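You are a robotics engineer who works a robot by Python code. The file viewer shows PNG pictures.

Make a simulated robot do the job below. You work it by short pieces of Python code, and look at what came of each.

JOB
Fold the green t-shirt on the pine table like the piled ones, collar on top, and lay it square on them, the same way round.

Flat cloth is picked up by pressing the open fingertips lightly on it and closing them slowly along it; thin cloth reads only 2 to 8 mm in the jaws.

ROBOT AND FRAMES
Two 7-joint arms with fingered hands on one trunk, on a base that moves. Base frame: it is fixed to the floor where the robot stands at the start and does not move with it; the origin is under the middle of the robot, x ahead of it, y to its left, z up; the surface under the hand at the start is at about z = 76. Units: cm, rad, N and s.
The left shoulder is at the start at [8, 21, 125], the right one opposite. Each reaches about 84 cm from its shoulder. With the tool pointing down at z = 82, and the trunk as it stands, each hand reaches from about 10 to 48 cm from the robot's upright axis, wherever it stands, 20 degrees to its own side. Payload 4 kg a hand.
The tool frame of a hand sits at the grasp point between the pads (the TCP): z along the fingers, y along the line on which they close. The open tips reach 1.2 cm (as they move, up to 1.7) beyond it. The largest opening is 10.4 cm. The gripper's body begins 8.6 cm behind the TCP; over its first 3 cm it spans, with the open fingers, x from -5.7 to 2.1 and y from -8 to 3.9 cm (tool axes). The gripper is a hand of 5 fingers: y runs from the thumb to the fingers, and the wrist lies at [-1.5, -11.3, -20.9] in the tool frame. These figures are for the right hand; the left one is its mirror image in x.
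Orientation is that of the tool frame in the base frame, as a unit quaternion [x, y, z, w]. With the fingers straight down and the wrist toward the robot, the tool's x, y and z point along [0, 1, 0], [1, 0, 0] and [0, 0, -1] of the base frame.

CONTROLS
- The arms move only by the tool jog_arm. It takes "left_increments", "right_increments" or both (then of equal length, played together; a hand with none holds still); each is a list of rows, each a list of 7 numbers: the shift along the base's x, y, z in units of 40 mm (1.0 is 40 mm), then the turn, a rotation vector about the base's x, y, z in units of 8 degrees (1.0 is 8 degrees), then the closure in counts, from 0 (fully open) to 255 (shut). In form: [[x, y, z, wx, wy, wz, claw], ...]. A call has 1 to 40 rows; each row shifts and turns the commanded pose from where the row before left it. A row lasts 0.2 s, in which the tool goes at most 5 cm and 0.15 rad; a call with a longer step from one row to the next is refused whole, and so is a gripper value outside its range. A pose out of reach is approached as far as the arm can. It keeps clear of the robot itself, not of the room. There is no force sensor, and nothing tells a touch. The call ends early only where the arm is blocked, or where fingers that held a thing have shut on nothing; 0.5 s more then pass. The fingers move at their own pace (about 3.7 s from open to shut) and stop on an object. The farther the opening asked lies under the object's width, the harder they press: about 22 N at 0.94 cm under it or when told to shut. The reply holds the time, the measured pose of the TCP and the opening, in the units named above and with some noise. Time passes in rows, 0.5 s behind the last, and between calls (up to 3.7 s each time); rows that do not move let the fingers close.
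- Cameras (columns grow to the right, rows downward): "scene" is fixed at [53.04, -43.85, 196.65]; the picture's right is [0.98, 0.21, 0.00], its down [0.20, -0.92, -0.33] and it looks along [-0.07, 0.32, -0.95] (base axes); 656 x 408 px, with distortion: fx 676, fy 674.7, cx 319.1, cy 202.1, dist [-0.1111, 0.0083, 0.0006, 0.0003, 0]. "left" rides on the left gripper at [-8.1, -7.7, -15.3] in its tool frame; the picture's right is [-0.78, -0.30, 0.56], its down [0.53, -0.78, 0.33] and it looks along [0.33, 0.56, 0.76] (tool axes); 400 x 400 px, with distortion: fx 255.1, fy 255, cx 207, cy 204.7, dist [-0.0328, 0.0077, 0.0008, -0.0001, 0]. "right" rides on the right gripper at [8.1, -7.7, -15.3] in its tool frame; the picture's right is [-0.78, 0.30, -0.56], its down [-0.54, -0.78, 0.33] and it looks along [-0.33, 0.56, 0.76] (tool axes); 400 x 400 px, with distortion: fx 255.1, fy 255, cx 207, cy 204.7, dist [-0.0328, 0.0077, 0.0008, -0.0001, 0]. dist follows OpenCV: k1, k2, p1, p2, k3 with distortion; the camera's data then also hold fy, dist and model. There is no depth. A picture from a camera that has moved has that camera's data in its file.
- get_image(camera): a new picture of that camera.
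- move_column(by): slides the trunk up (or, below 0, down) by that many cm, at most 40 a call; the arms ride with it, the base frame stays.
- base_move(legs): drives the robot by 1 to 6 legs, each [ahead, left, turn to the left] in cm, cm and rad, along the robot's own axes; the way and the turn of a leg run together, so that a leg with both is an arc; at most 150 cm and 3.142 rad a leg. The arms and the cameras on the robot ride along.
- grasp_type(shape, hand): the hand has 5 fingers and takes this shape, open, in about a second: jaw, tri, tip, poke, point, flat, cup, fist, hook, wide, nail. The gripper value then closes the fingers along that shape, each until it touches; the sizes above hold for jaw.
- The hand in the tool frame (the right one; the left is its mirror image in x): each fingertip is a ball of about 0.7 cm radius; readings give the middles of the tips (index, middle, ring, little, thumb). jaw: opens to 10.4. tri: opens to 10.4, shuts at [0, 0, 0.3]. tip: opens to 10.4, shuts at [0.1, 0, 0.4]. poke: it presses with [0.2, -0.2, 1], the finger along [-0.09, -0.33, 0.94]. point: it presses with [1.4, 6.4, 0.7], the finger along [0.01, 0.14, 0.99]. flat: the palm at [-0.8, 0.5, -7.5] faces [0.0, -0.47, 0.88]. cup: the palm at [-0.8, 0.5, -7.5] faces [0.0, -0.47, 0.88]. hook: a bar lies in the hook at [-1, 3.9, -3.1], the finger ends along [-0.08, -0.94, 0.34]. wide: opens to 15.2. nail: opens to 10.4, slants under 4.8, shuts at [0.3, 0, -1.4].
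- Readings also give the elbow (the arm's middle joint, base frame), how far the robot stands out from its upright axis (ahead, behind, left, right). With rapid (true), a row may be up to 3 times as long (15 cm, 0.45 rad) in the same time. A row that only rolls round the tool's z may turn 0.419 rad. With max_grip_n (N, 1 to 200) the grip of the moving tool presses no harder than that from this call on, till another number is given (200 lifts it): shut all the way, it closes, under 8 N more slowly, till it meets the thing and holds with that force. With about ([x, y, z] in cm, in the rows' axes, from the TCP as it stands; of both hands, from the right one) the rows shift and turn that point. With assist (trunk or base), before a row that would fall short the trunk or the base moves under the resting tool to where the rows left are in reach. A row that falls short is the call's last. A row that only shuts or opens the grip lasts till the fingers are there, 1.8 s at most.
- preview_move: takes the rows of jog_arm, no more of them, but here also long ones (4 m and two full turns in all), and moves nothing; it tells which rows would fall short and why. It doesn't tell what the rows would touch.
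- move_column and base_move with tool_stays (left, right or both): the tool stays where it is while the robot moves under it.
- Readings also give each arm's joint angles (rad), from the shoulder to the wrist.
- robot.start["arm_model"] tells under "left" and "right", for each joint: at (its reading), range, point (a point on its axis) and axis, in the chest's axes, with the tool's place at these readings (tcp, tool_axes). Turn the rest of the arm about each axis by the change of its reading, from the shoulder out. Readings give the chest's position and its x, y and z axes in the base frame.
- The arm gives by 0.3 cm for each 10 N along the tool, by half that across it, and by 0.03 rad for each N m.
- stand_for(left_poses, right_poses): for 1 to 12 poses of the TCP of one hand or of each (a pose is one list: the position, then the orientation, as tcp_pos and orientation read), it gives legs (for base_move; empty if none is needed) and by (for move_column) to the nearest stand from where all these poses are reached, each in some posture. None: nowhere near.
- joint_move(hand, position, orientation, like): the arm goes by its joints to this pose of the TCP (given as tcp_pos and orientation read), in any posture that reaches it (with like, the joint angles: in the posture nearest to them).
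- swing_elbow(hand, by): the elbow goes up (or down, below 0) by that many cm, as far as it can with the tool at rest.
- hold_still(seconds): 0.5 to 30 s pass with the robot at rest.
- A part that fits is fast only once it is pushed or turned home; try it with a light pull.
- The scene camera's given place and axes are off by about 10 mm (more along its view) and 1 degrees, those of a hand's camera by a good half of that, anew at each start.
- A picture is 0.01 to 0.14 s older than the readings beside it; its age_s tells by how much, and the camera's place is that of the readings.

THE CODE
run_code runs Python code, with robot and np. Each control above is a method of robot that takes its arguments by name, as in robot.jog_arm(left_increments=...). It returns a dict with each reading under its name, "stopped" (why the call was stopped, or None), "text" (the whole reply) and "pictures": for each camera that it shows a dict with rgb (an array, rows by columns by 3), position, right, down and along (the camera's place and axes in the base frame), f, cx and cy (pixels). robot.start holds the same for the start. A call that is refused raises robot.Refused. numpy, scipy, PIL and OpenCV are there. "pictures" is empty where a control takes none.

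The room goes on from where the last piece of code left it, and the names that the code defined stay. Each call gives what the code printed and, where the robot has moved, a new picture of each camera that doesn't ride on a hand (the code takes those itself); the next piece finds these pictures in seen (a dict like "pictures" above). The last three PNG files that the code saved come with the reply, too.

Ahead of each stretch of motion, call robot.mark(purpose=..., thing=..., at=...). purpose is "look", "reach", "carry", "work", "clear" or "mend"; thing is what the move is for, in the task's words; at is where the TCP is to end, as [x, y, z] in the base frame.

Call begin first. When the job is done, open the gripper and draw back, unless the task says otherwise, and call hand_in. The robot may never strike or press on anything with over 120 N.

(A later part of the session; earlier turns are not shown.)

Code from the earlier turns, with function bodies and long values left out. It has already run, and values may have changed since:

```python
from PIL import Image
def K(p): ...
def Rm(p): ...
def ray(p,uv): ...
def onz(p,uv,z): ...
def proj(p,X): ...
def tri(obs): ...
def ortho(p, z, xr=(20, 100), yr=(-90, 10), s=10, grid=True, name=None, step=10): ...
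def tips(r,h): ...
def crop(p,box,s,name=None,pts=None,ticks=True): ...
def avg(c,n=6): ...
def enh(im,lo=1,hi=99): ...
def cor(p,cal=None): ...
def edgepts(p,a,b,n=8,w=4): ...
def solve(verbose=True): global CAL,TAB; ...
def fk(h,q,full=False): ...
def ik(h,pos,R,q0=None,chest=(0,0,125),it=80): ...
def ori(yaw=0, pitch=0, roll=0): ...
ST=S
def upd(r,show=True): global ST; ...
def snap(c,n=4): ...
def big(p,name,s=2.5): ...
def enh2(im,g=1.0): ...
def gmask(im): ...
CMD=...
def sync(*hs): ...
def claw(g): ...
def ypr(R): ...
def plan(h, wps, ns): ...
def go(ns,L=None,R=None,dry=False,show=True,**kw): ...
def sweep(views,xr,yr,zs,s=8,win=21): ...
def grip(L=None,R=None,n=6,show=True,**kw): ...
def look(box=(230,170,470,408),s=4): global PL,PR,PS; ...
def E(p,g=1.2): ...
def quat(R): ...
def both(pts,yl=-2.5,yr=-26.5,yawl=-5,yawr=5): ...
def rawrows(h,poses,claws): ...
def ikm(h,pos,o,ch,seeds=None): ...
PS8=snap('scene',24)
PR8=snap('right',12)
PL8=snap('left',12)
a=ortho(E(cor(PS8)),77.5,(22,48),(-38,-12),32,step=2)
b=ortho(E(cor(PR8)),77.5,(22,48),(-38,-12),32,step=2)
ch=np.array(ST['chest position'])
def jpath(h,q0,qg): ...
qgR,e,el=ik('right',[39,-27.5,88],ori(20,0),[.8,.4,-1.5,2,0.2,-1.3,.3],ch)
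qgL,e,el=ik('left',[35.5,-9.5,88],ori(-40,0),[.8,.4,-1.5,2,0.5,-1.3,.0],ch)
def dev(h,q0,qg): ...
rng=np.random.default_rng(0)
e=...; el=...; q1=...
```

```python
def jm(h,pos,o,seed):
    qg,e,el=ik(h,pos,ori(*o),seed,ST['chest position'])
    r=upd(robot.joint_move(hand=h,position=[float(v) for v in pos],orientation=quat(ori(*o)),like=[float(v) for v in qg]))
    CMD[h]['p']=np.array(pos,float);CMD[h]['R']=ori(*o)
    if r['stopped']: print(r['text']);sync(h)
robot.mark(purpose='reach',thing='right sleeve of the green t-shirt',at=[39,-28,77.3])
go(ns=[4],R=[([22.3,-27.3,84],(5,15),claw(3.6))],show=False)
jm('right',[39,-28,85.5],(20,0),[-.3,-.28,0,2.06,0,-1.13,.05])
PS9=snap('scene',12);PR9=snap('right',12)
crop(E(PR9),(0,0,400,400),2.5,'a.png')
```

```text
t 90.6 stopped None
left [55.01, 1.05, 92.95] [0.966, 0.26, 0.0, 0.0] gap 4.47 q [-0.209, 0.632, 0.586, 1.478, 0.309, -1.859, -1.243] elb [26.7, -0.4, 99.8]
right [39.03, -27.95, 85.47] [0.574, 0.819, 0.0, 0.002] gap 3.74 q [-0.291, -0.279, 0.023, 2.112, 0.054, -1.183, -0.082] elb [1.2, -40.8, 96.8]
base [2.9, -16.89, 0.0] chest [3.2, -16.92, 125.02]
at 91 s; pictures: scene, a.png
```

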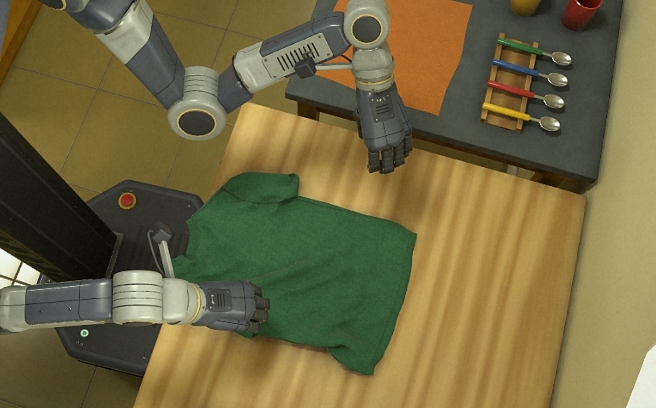

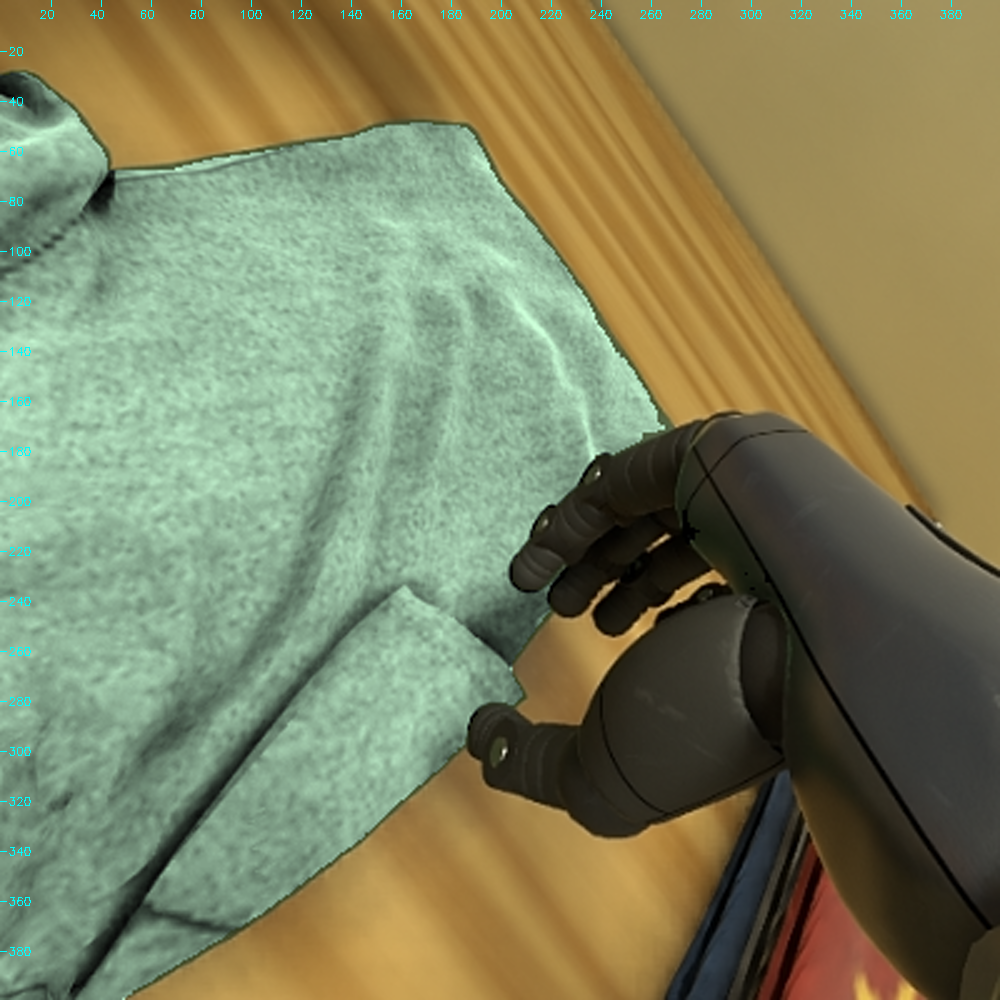

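```python
xr,yr=(28,47),(-34,-20)
Z,Q=sweep([cor(p) for p in [PS8,PR8,PR9]],xr,yr,np.arange(75.5,81,.15),s=10,win=21)
np.set_printoptions(linewidth=200,precision=1)
ys=np.arange(-22,-33,-1.)
print('y   ',ys)
for x in np.arange(45,29,-1.): print(x,np.array([Z[int((xr[1]-x)*10),int((yr[1]-y)*10)] if Q[int((xr[1]-x)*10),int((yr[1]-y)*10)]>.2 else np.nan for y in ys]))
np.set_printoptions(precision=2)
print(tri([(cor(PS8),(258,299)),(cor(PR9),(161,234))]),tri([(cor(PS8),(250,337)),(cor(PR9),(209,278))]))
robot.mark(purpose='reach',thing='left shoulder of the green t-shirt (to pin it)',at=[36,-11.5,77.1])
jm('left',[35.5,-10,85],(-40,0),[1.2,.45,-1.9,2.1,.35,-1.17,.1])
```

```text
y    [-22. -23. -24. -25. -26. -27. -28. -29. -30. -31. -32.]
45.0 [77.  76.7 76.4 76.4 76.6 76.7 77.  77.2 77.2 77.  80.2]
44.0 [77.6 76.6 76.6 76.4 76.7 77.  77.2  nan 76.7  nan 80.5]
43.0 [77.6 77.6 76.4 76.4 77.5 78.1 78.2 78.2 78.2  nan  nan]
42.0 [77.6 77.8 76.4 77.3 77.5 78.1 78.2 78.2 78.2 77.5  nan]
41.0 [77.6 77.8 77.3 77.5 77.6 78.1 78.2 78.4 78.5 77.3  nan]
40.0 [77.6 77.5 77.3 77.5 77.8 78.1 78.2 78.5 78.5 77.3  nan]
39.0 [77.5 77.5 77.5 77.5 77.9 77.9 78.1 78.4  nan  nan  nan]
38.0 [77.3 77.6 77.5 77.5 77.8 77.9 78.1 78.2 77.2 77.2  nan]
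37.0 [77.2 77.6 77.6 77.5 77.8 77.9 78.1 78.2 77.2 77.2 76.1]
36.0 [77.2 77.5 77.6 77.6 77.8 77.9 77.9 78.1 77.3 77.2 76.1]
35.0 [77.2 77.3 77.6 77.6 77.8 77.9 78.1 77.3 77.3 77.2 76.1]
34.0 [77.3 77.3 77.6 77.8 77.8 77.9 78.4  nan  nan 76.1 76.3]
33.0 [77.3 77.3 77.6 77.6 77.8 77.9 78.4  nan 76.4 76.3 77.8]
32.0 [77.5 77.5 77.5 77.6 77.6 78.1  nan 77.  76.9 77.  77.2]
31.0 [77.5 77.5 77.5 77.6 77.8 78.2 77.3 77.2 77.2 80.   nan]
30.0 [77.3 77.3 77.5 77.6  nan  nan 77.6 77.5  nan  nan  nan]
(array([ 41.81, -25.  ,  77.13]), [np.float64(0.0565847718098533), np.float64(0.05658477180984671)]) (array([ 42.19, -31.85,  78.  ]), [np.float64(0.02408567326526844), np.float64(0.02408567326526249)])
t 95.8 stopped None
left [35.52, -10.05, 84.91] [0.906, 0.423, 0.002, 0.001] gap 4.47 q [1.477, 0.649, -2.286, 2.112, 0.288, -1.016, 0.307] elb [11.3, 23.3, 101.9]
right [39.02, -27.94, 85.51] [0.574, 0.819, 0.0, 0.002] gap 3.74 q [-0.291, -0.278, 0.024, 2.11, 0.054, -1.187, -0.084] elb [1.3, -40.8, 96.7]
base [2.9, -16.89, 0.0] chest [3.1, -16.88, 125.03]
at 96 s; pictures: scene
```

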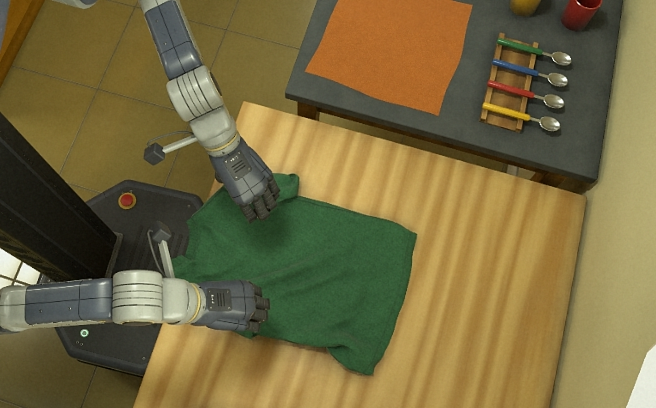

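```python
go(ns=[5,3],L=[([35.5,-11.7,80.5],(-40,0),claw(8.5)),([35.5,-12,77.1],)],R=[([38.4,-27.2,80.5],(10,0),claw(3.6)),([38.4,-27.1,77.45],)])
p=snap('right');a=crop(E(p),(30,120,330,400),3);print(ST['right_fingertips'])
grip(R=255,n=4)
p=snap('right');b=crop(E(p),(30,120,330,400),3);Image.fromarray(np.hstack([a,b])).save('a.png');print(ST['right_fingertips'])
```

```text
t 97.9 stopped None
left [35.48, -12.08, 77.23] [0.907, 0.422, 0.002, 0.003] gap 8.34 q [1.487, 0.564, -2.423, 1.864, 0.14, -0.808, 0.367] elb [11.1, 21.4, 100.5]
right [38.41, -27.09, 77.69] [0.641, 0.768, 0.0, 0.001] gap 3.74 q [-0.281, -0.346, -0.094, 1.887, -0.18, -0.909, 0.244] elb [-0.6, -41.4, 97.5]
base [2.9, -16.89, 0.0] chest [3.0, -16.87, 125.02]
left err [-0.02 -0.08  0.13] ypr [-40.1   0.4   0.1]
right err [0.01 0.01 0.24] ypr [10.3  0.1 -0.1]
[[0.61, 2.48, 0.45], [-1.14, 2.34, 0.24], [-2.69, 2.62, 0.02], [-4.32, 2.74, -1.18], [-0.04, -2.58, 0.29]]
t 99.4 stopped None
left [35.49, -12.1, 77.28] [0.907, 0.422, 0.002, 0.003] gap 8.6 q [1.487, 0.564, -2.423, 1.866, 0.14, -0.81, 0.367] elb [11.1, 21.4, 100.4]
right [38.41, -27.05, 77.62] [0.644, 0.765, 0.001, 0.002] gap 1.43 q [-0.279, -0.347, -0.101, 1.885, -0.192, -0.906, 0.262] elb [-0.6, -41.4, 97.5]
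base [2.91, -16.89, 0.0] chest [3.03, -16.86, 125.01]
[[0.64, 1.46, 0.3], [-1.13, 1.28, 0.25], [-2.68, 1.1, 0.02], [-4.22, 1.3, -1.14], [0.25, -0.09, -0.21]]
at 99 s; pictures: scene, a.png
```

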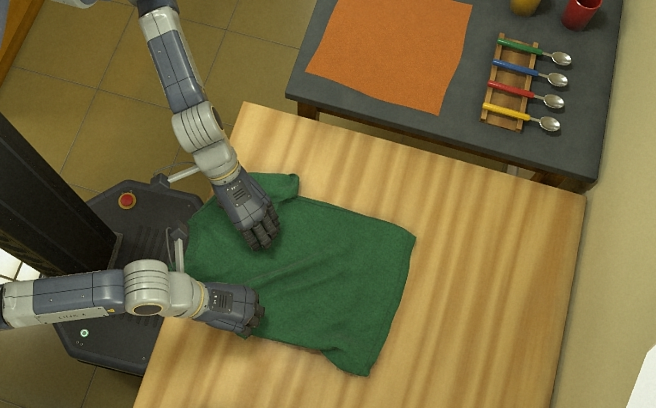

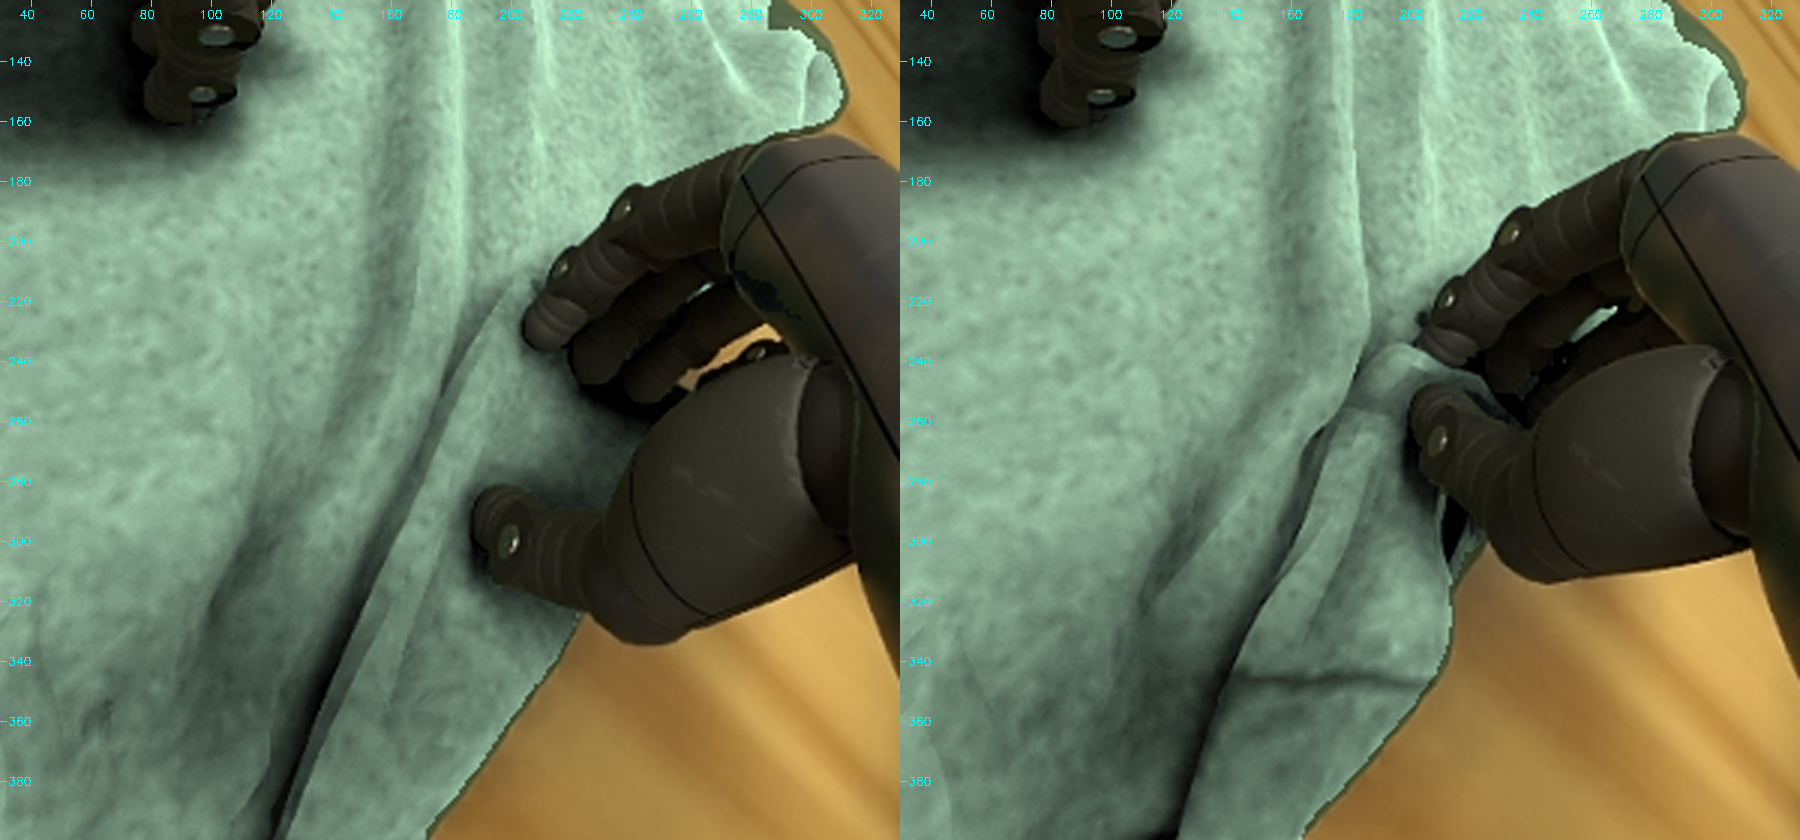

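```python
robot.mark(purpose='work',thing='right sleeve of the green t-shirt: draw it out',at=[35,-42,84])
go(ns=[1,4],R=[(None,),([38.2,-28.8,82],)])
print(ST['right_fingertips'])
look((150,170,400,400),4)
```

```text
t 101.7 stopped None
left [35.51, -12.16, 77.27] [0.907, 0.422, 0.001, 0.002] gap 8.49 q [1.485, 0.562, -2.419, 1.866, 0.143, -0.81, 0.365] elb [11.1, 21.4, 100.4]
right [38.22, -28.83, 82.04] [0.644, 0.765, -0.001, -0.001] gap 0.59 q [-0.271, -0.356, -0.047, 2.042, -0.115, -1.047, 0.162] elb [-0.9, -41.3, 97.6]
base [2.9, -16.89, 0.0] chest [3.07, -16.89, 124.99]
right err [ 0.02 -0.03  0.04] ypr [ 9.8 -0.2  0. ]
[[0.57, 1.28, 0.34], [-1.14, 1.01, 0.31], [-2.71, 0.65, -0.07], [-4.32, 0.79, -1.2], [0.19, -0.11, 0.0]]
at 102 s; pictures: scene, a.png, b.png, c.png
```

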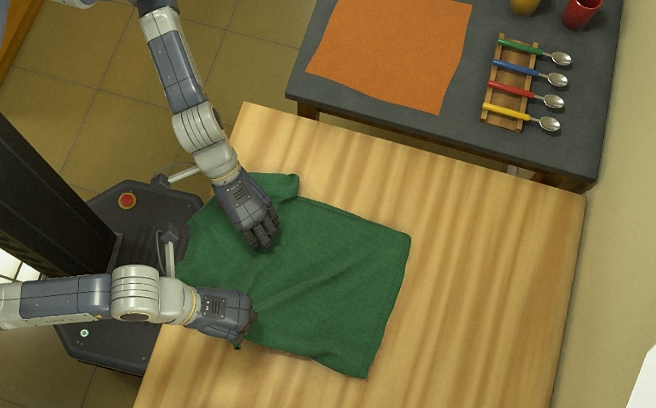

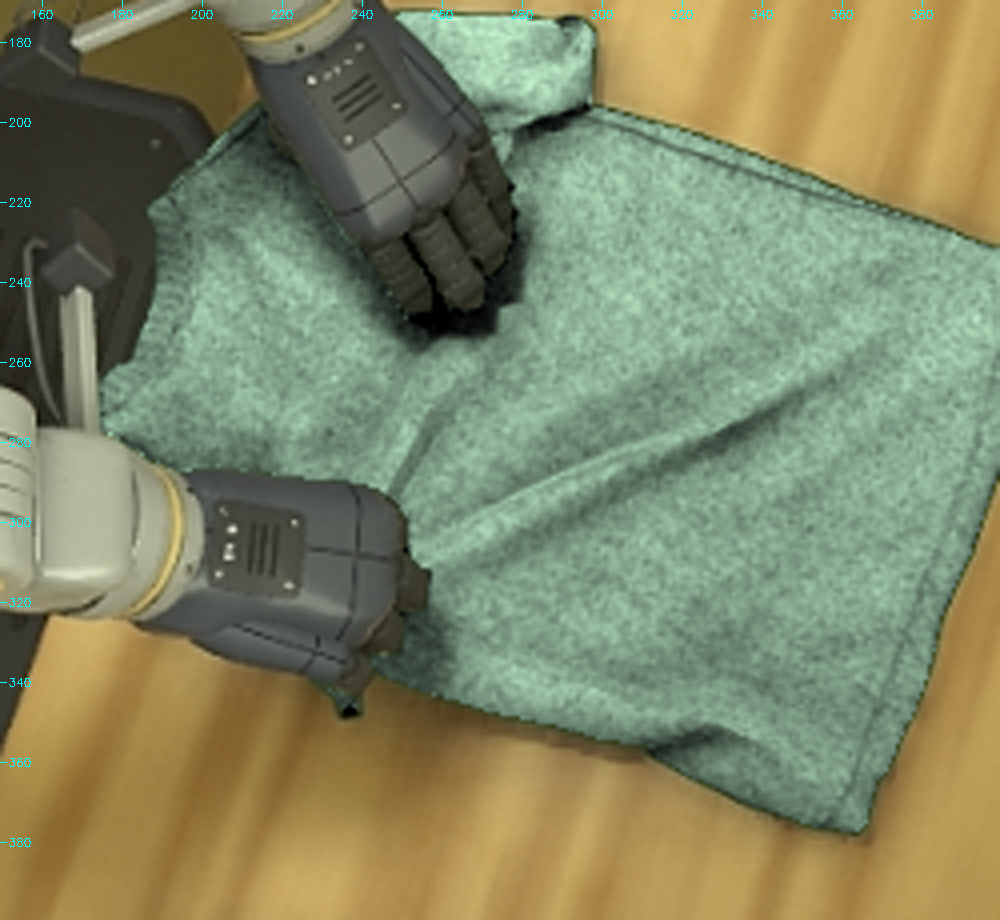

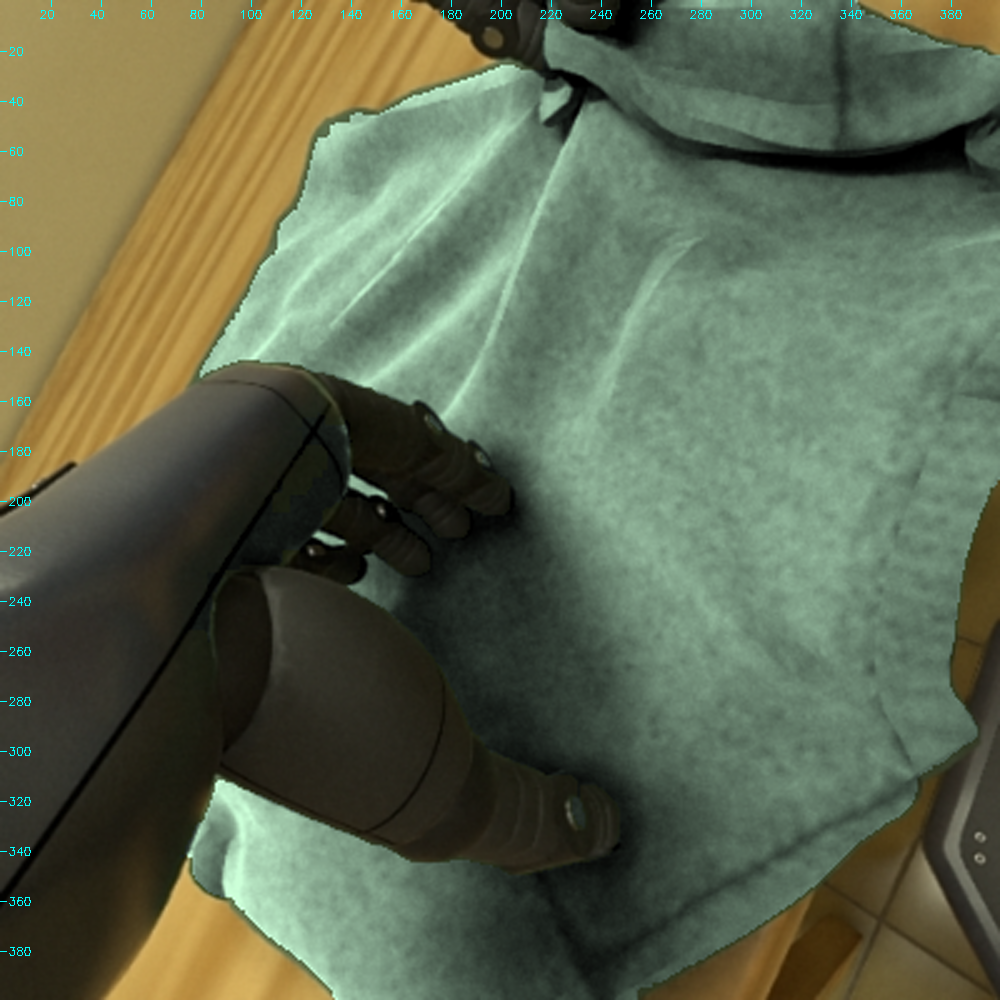

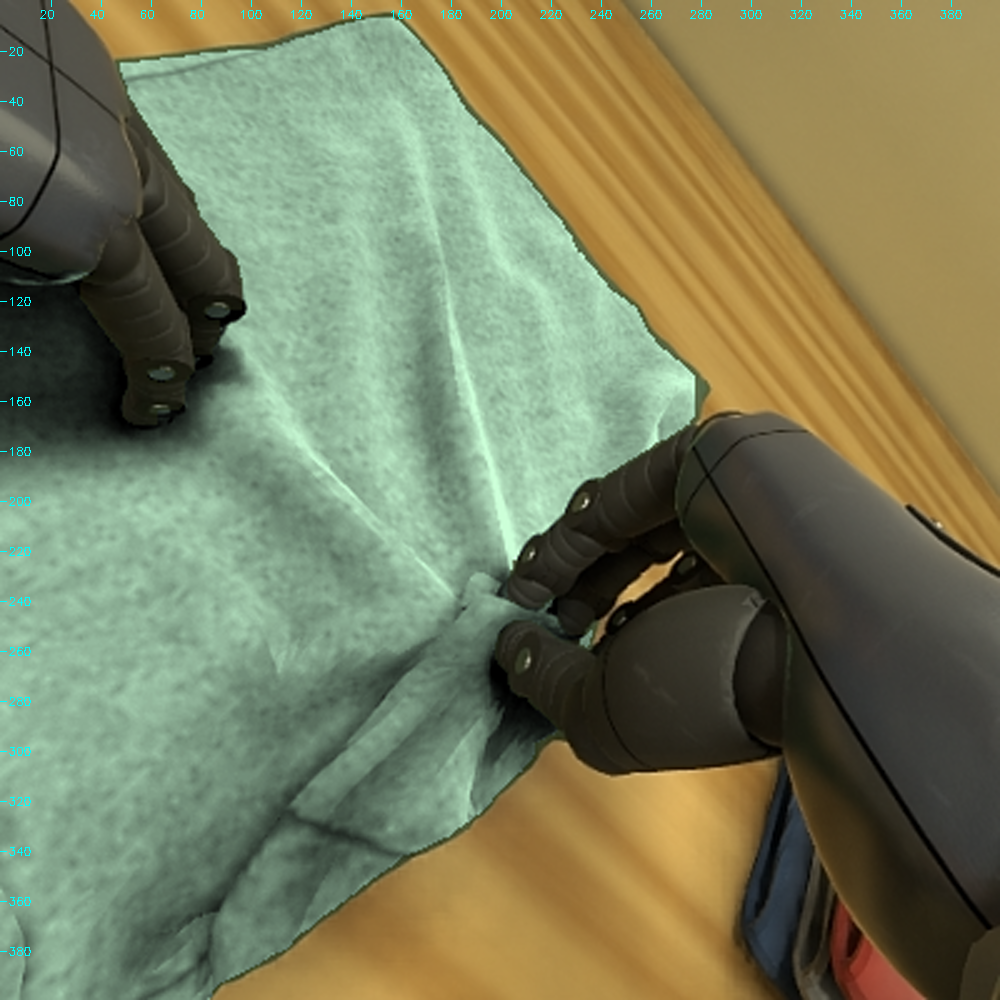

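```python
go(ns=[2,6],L=[([35.5,-12,76.95],),(None,)],R=[(None,),([37,-33.5,82],)],max_grip_n=2)
print(ST['right_fingertips'])
look((150,170,400,400),4)
```

```text
t 103.8 stopped None
left [35.55, -12.2, 77.26] [0.907, 0.422, 0.003, 0.004] gap 8.34 q [1.485, 0.562, -2.423, 1.864, 0.136, -0.805, 0.368] elb [11.1, 21.4, 100.4]
right [36.98, -33.51, 82.03] [0.644, 0.765, 0.0, 0.0] gap 0.15 q [-0.244, -0.449, 0.115, 2.089, 0.07, -0.997, -0.033] elb [-3.4, -41.3, 98.8]
base [2.9, -16.89, 0.0] chest [3.01, -16.9, 124.99]
left err [ 0.05 -0.2   0.31] ypr [-40.1   0.6   0.1]
right err [-0.02 -0.01  0.03] ypr [ 9.8 -0.   0. ]
[[0.62, 0.84, 0.37], [-1.07, 0.85, 0.4], [-2.66, 0.38, 0.06], [-4.37, 0.47, -1.21], [-0.06, -0.63, 0.26]]
at 104 s; pictures: scene, a.png, b.png, c.png
```

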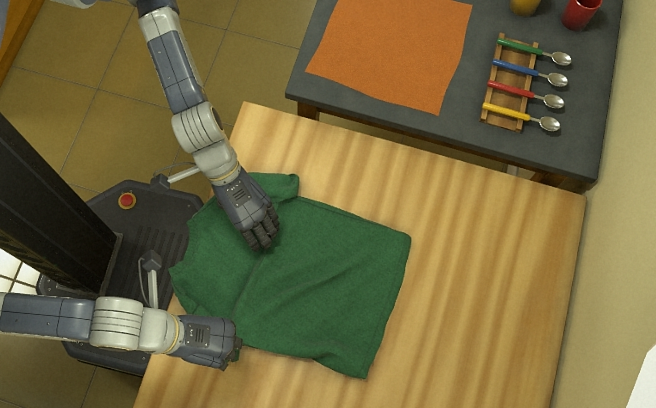

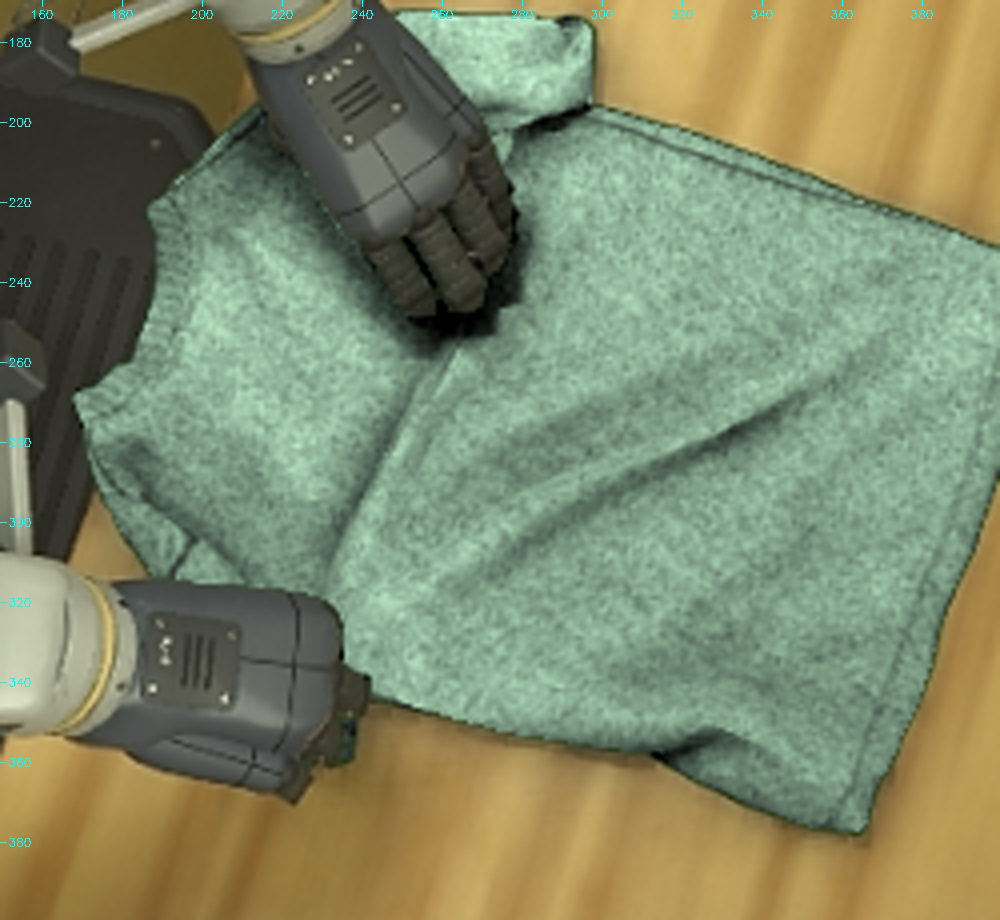

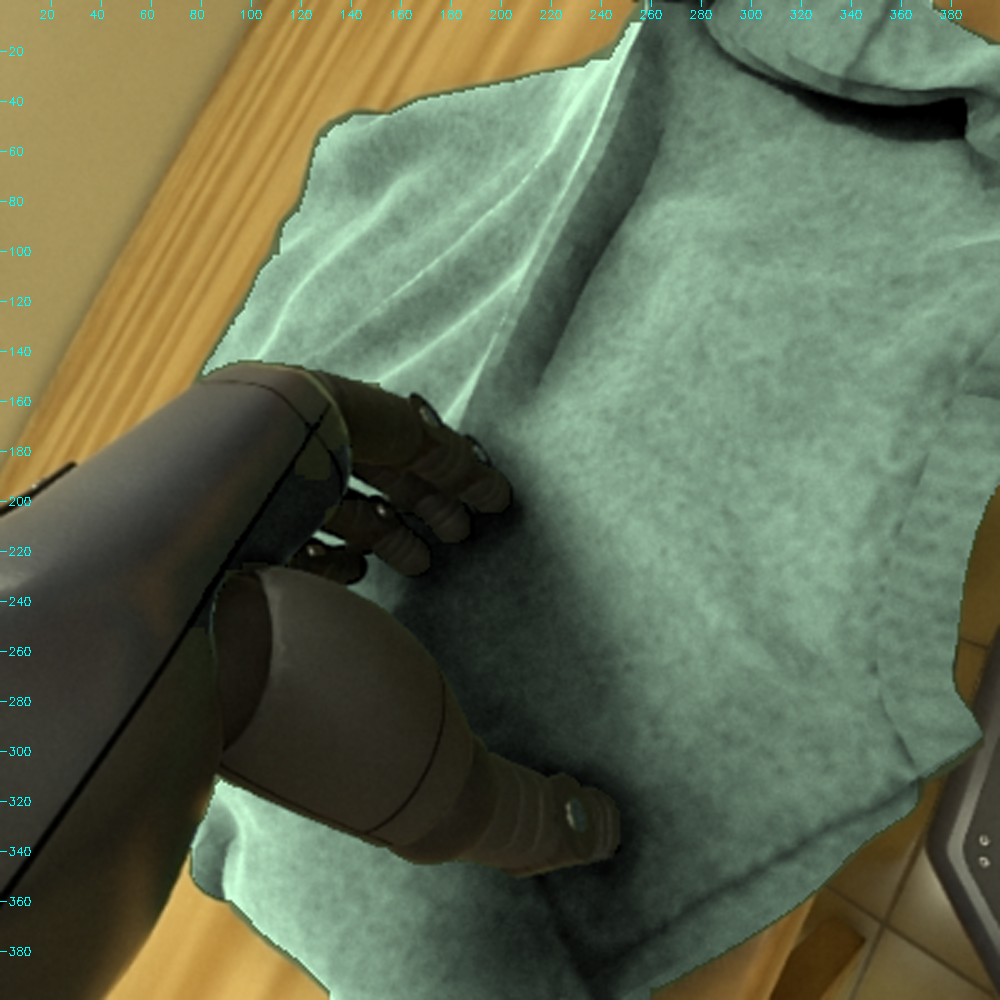

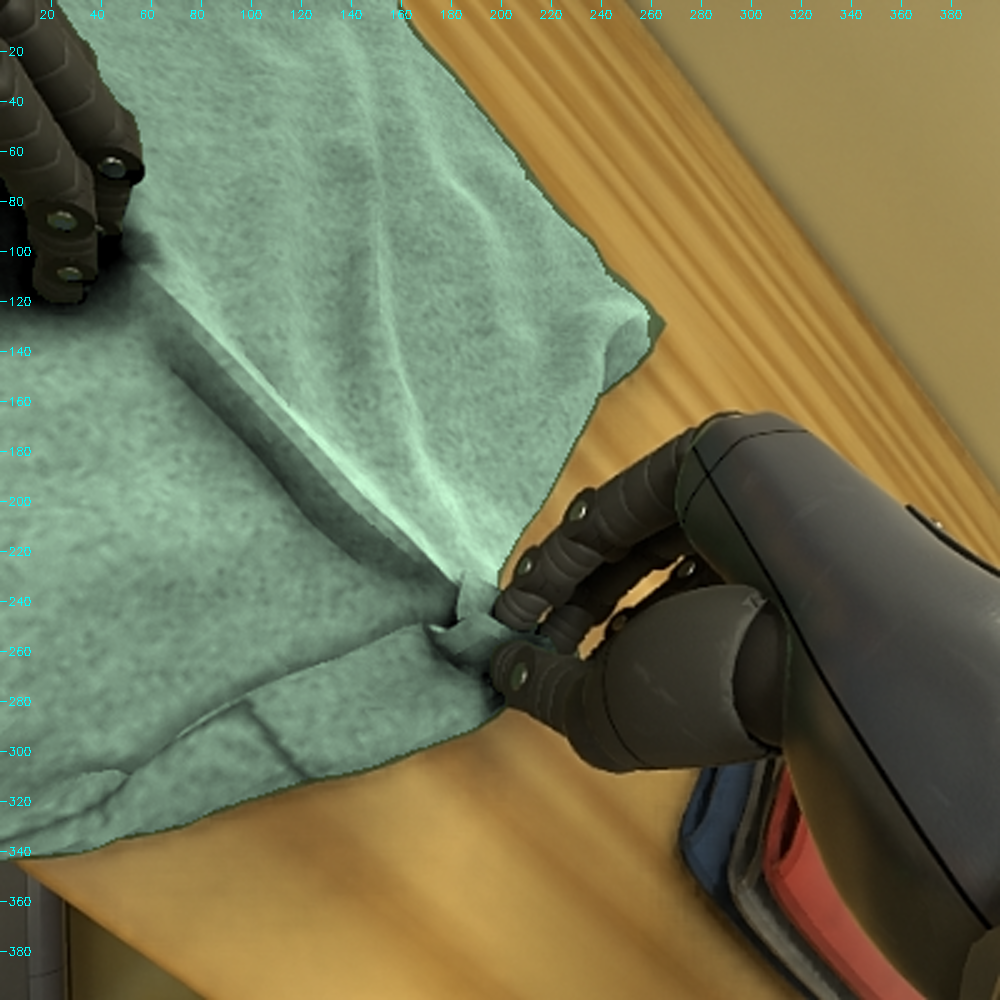

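```python
go(ns=[6],R=[([35.5,-38,82.8],)])
print(ST['right_fingertips'])
look((130,170,400,408),3.7)
```

```text
t 105.4 stopped None
left [35.55, -12.2, 77.26] [0.907, 0.422, 0.003, 0.004] gap 8.34 q [1.485, 0.562, -2.421, 1.864, 0.136, -0.806, 0.368] elb [11.1, 21.4, 100.4]
right [35.53, -38.02, 82.82] [0.644, 0.765, -0.001, -0.001] gap 0.15 q [-0.234, -0.518, 0.298, 2.135, 0.281, -1.002, -0.225] elb [-5.2, -41.2, 99.9]
base [2.9, -16.89, 0.0] chest [3.01, -16.91, 124.99]
right err [ 0.03 -0.02  0.02] ypr [ 9.8 -0.2  0. ]
[[0.62, 0.84, 0.37], [-1.07, 0.85, 0.4], [-2.74, 0.22, 0.03], [-4.37, 0.47, -1.21], [-0.06, -0.63, 0.26]]
at 106 s; pictures: scene, a.png, b.png, c.png
```

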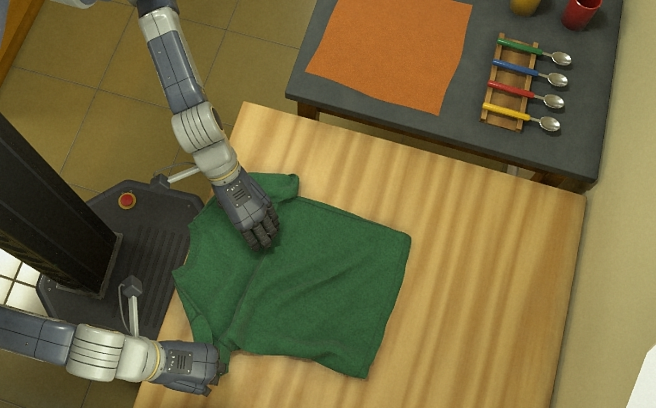

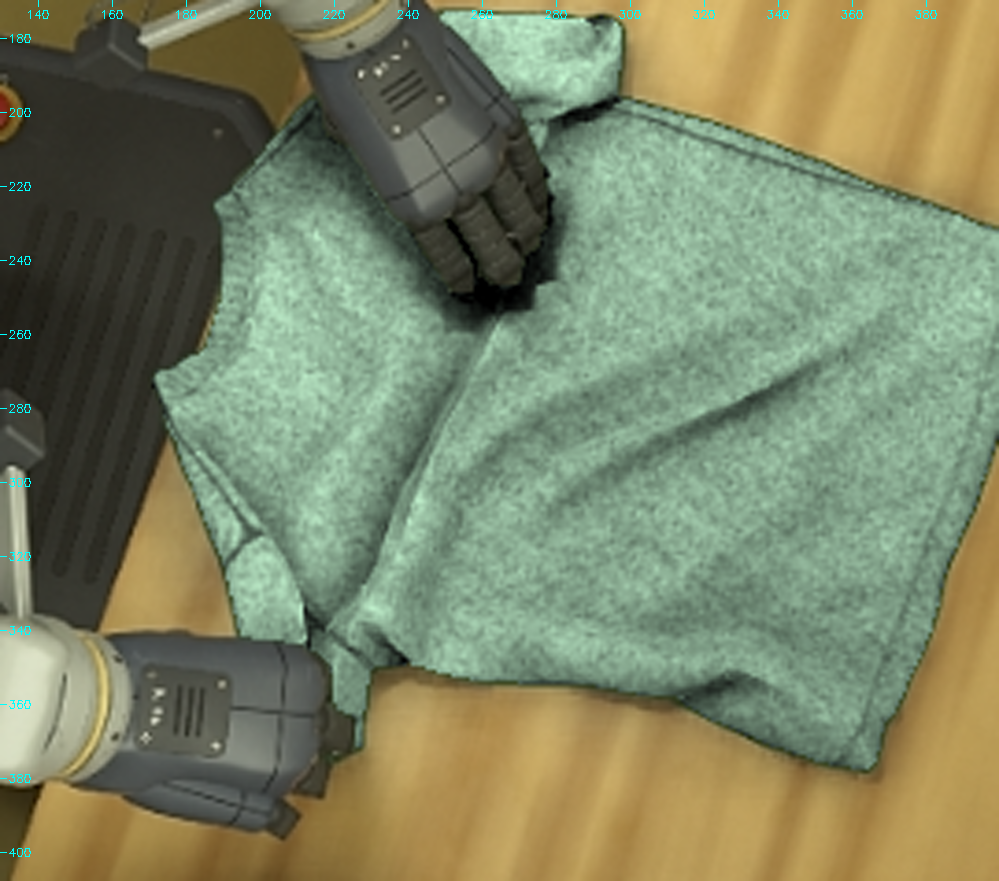

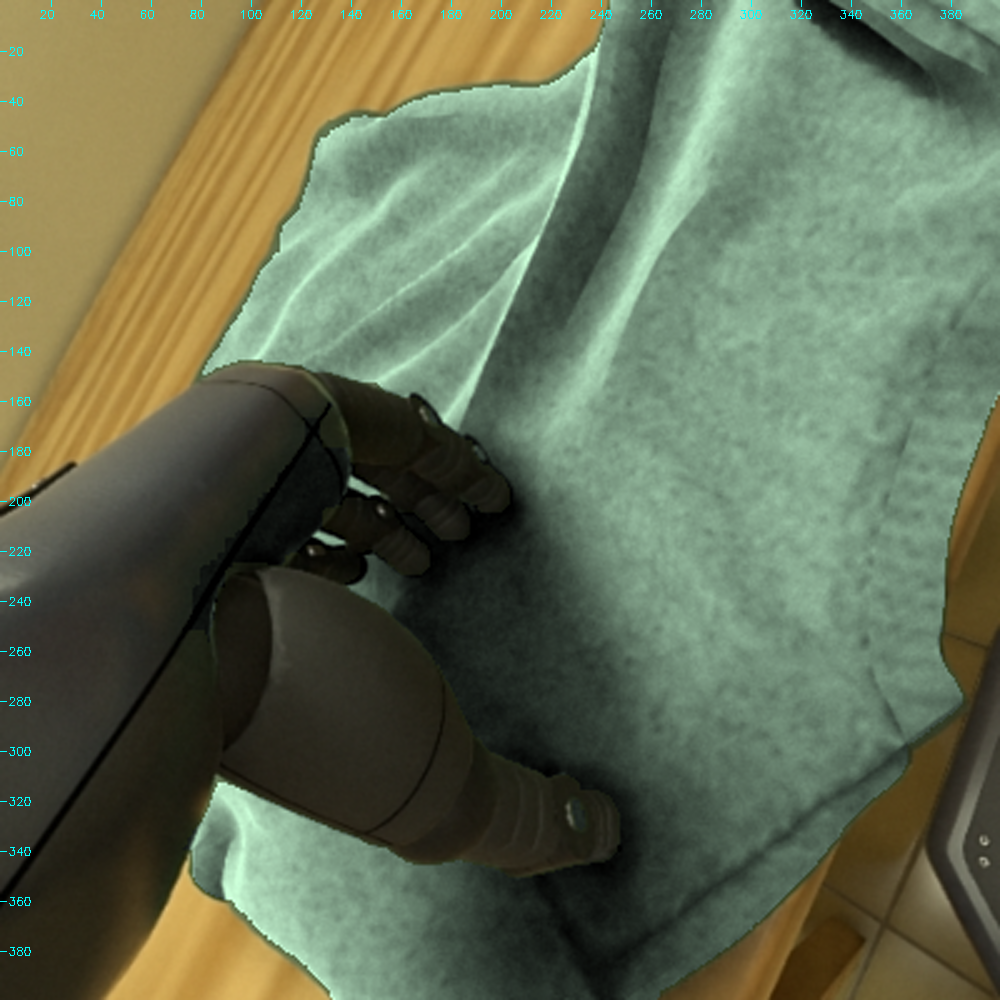

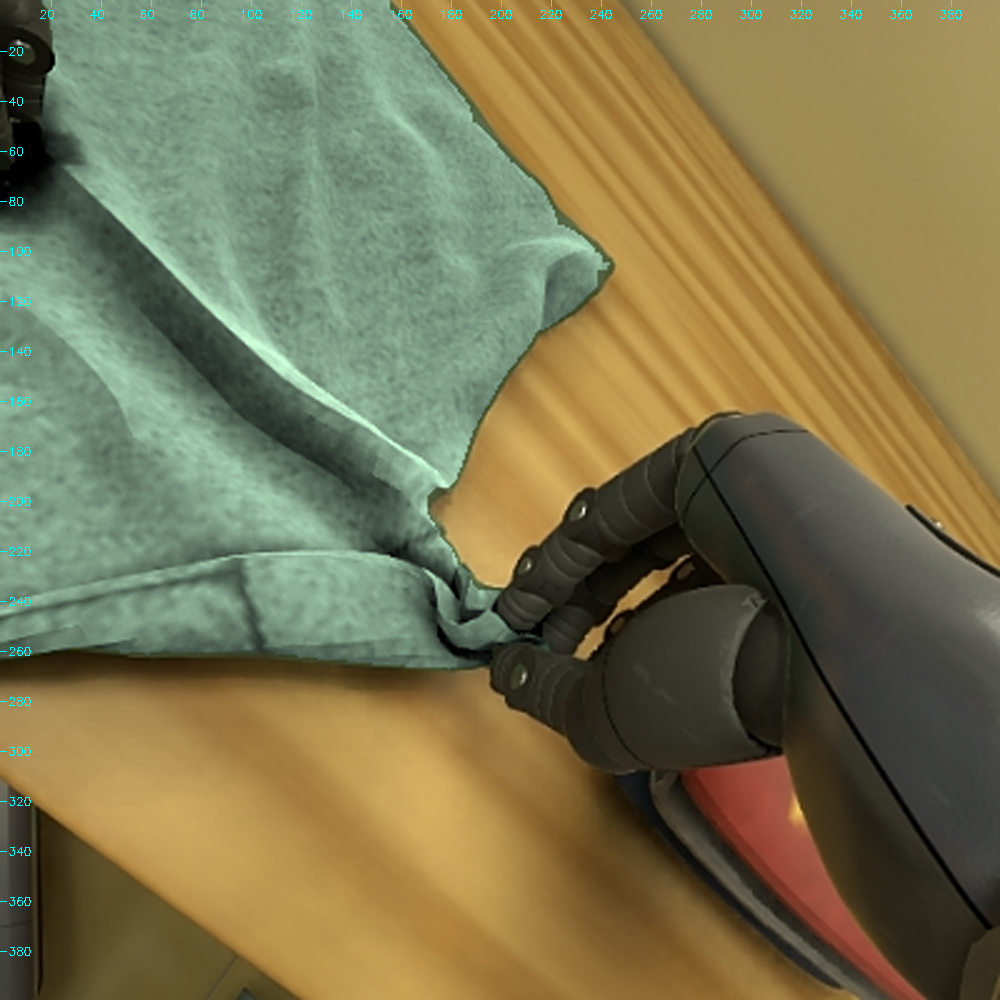

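```python
PS10=snap('scene',24);PR10=snap('right',12)
ortho(E(cor(PS10)),76.6,(22,72),(-44,8),20,name='a.png',step=5)
S_=cor(PS10);R_=cor(PR10)
print('shoulderR',tri([(S_,(200,313.5)),(R_,(96,222))]))
print('armpitR',tri([(S_,(238,349)),(R_,(178,196))]))
print('hemR',tri([(S_,(365,378)),(R_,(244,106))]))
print(onz(S_,[(187,225),(171,271),(411,237),(297,196)],76.5))
ortho(E(R_),77.5,(28,68),(-44,-14),24,name='b.png',step=5)
```

```text
shoulderR (array([ 33.14, -30.25,  80.78]), [np.float64(0.03270549470827116), np.float64(0.03270549470827341)])
armpitR (array([ 40.79, -34.2 ,  78.55]), [np.float64(0.20195495963484794), np.float64(0.20195495963485727)])
hemR (array([ 63.16, -34.12,  76.83]), [np.float64(0.10112377660718971), np.float64(0.10112377660717715)])
[[ 25.65 -14.45  76.5 ]
 [ 25.21 -23.46  76.5 ]
 [ 66.43  -7.36  76.5 ]
 [ 44.12  -4.33  76.5 ]]
at 109 s; pictures: a.png, b.png
```

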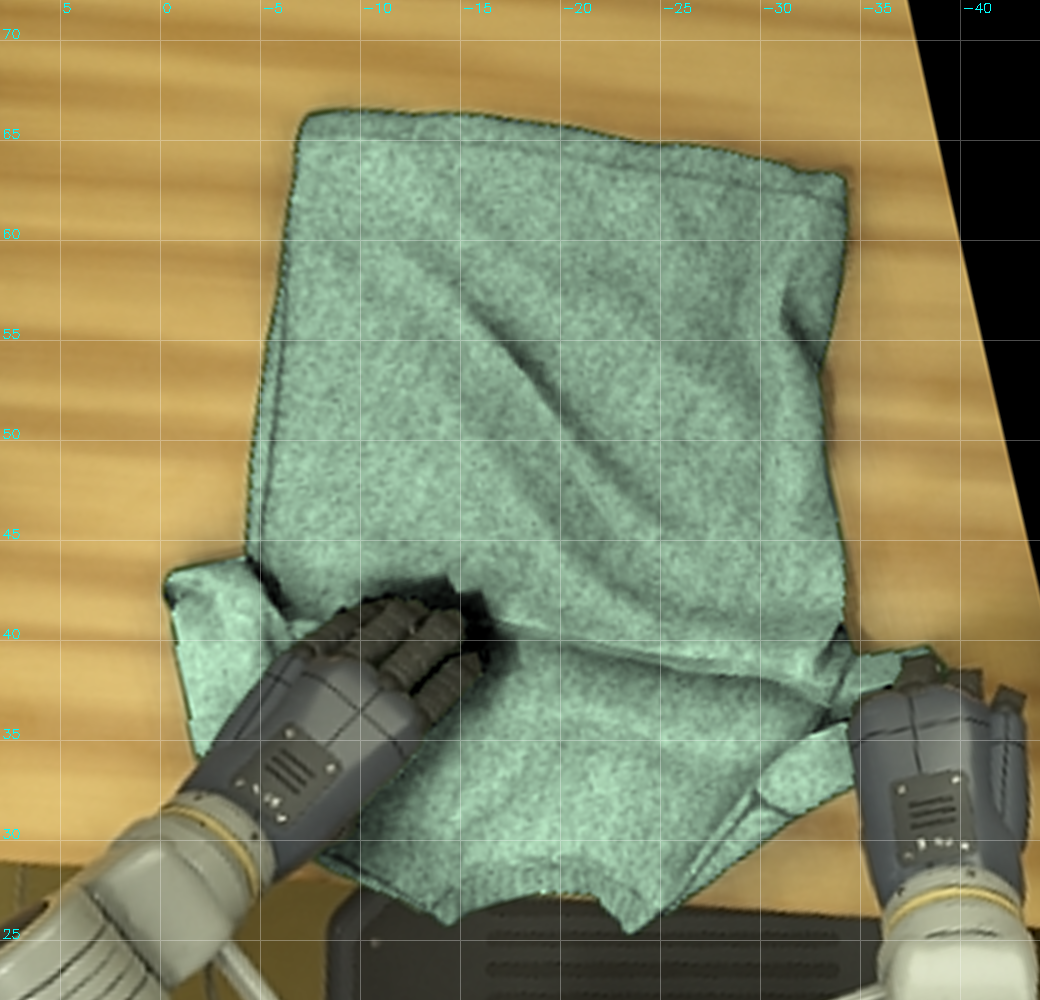

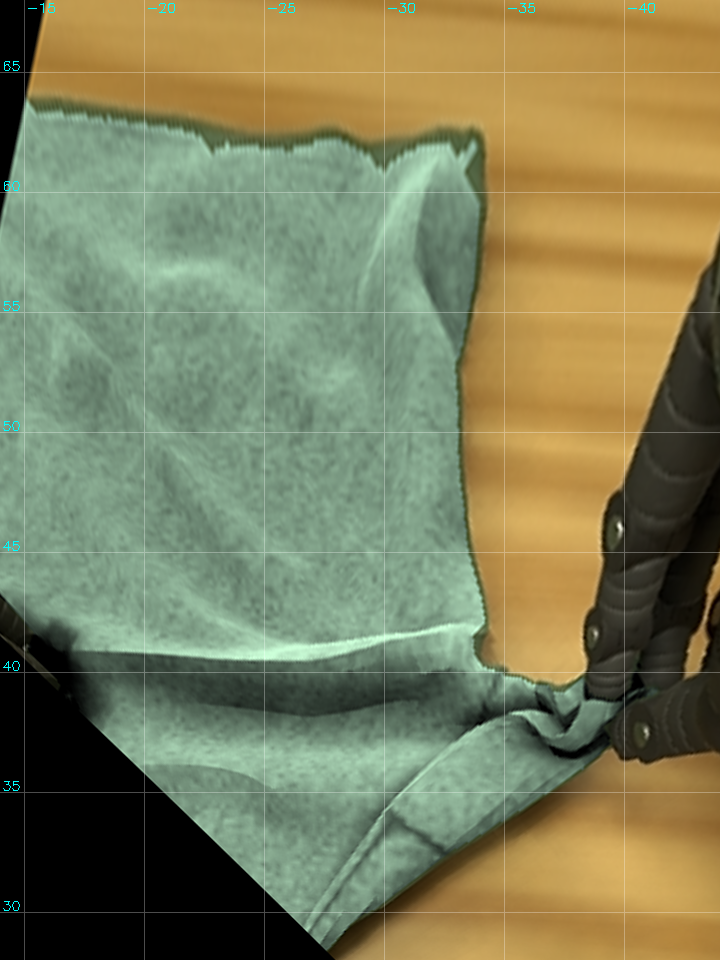

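```python
def yaxis(x): return -19.0-(x-25.5)*1.9/39.5
mv=dict(ns=[3,10],L=[([37,-13,82.5],(-42,0),claw(3.4)),([60,-33,82],(-62,0))],R=[(None,),(None,)])
r=go(**mv,dry=True)
print(ik('left',[60.3,-34,77.1],ori(-62,0),[-.3,1,-1.1,.4,1.3,-.6,-.6],ST['chest position']))
```

```text
left rows 13 max step 4.12 cm 2.64 deg
right rows 13 max step 0.0 cm 0.0 deg
every row is in reach
left fingertips at the last pose, as now bent (base frame): [[61.7, -37.5, 81.6], [63.2, -36.7, 81.6], [64.5, -35.5, 82.0], [65.9, -34.9, 83.3], [57.8, -28.6, 81.7]]
right fingertips at the last pose, as now bent (base frame): [[36.3, -37.3, 82.4], [36.6, -38.9, 82.4], [36.3, -40.6, 82.8], [36.7, -42.2, 84.0], [34.9, -38.1, 82.5]]
(array([-0.49,  1.06, -0.99,  0.12,  1.45, -0.61, -0.82]), np.float64(0.025165690485616978), array([ 34.29,  -6.29, 109.55]))
at 109 s; pictures: scene
```

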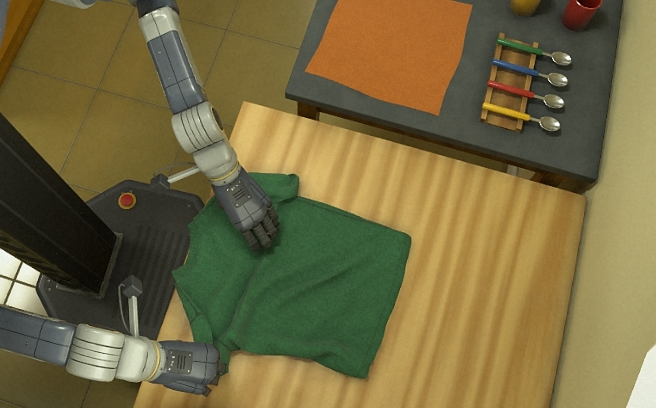

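```python
robot.mark(purpose='reach',thing='right side edge of the green t-shirt near the hem',at=[60.3,-33.8,77.1])
go(ns=[3,10],L=[([37,-13,83],(-42,0),claw(3.4)),([60,-32,88.5],(-64,0))],R=[(None,),(None,)],max_grip_n=200,show=False)
upd(robot.move_column(by=-6,tool_stays='right'));sync('left')
print(ST['right_fingertips'])
look((130,170,420,408),3.5)
```

```text
t: 110.4
left_tcp_pos: [42.03, -17.06, 85.22]
left_orientation: [0.93, 0.367, -0.002, -0.002]
left_finger_gap: 2.99
left_shape: jaw
left_fingertips: [[-0.61, 1.72, 0.36], [1.16, 2.14, 0.31], [2.78, 2.52, 0.04], [4.31, 2.7, -1.16], [-0.09, -1.65, 0.14]]
left_joint angles: [0.874, 0.351, -1.583, 1.847, 0.374, -1.183, -0.016]
left_elbow: [16.1, 13.3, 96.9]
right_tcp_pos: [35.57, -38.02, 82.78]
right_orientation: [0.644, 0.765, -0.001, -0.001]
right_finger_gap: 0.15
right_shape: jaw
right_fingertips: [[0.85, 0.8, 0.38], [-1.12, 0.61, 0.33], [-2.74, 0.22, 0.03], [-4.37, 0.47, -1.21], [0.11, -0.29, 0.11]]
right_joint angles: [-0.234, -0.52, 0.298, 2.133, 0.281, -0.998, -0.225]
right_elbow: [-5.3, -41.2, 100.0]
left joints allow a turn about the tool's z of: [3.491, -1.571]
right joints allow a turn about the tool's z of: [1.745, -1.222]
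trunk travel left (down, up): [-62.6, 21.4]
robot x, y, heading: [2.91, -16.89, 0.0]
stands out: [46.0, 27.0, 37.0, 29.0]
chest position: [3.13, -16.92, 125.05]
chest axes: [[1.0, 0.0002, -0.0013], [-0.0002, 1.0, 0.0], [0.0013, 0.0, 1.0]]
stopped in row 6 (left hand): the held thing left the tool; the commanded pose is now the measured one
t 111.9 stopped None
left [42.02, -17.12, 79.27] [0.93, 0.367, 0.0, -0.001] gap 3.43 q [0.876, 0.351, -1.588, 1.848, 0.372, -1.18, -0.012] elb [16.1, 13.3, 90.9]
right [35.63, -38.04, 82.88] [0.644, 0.765, 0.0, 0.0] gap 0.15 q [-0.234, -0.443, 0.354, 2.306, 0.29, -1.248, -0.213] elb [-3.4, -40.6, 92.8]
base [2.91, -16.89, 0.0] chest [3.12, -16.94, 119.07]
[[0.85, 0.8, 0.38], [-1.12, 0.61, 0.33], [-2.74, 0.22, 0.03], [-4.37, 0.47, -1.21], [0.11, -0.29, 0.11]]
at 112 s; pictures: scene, a.png, b.png, c.png
```

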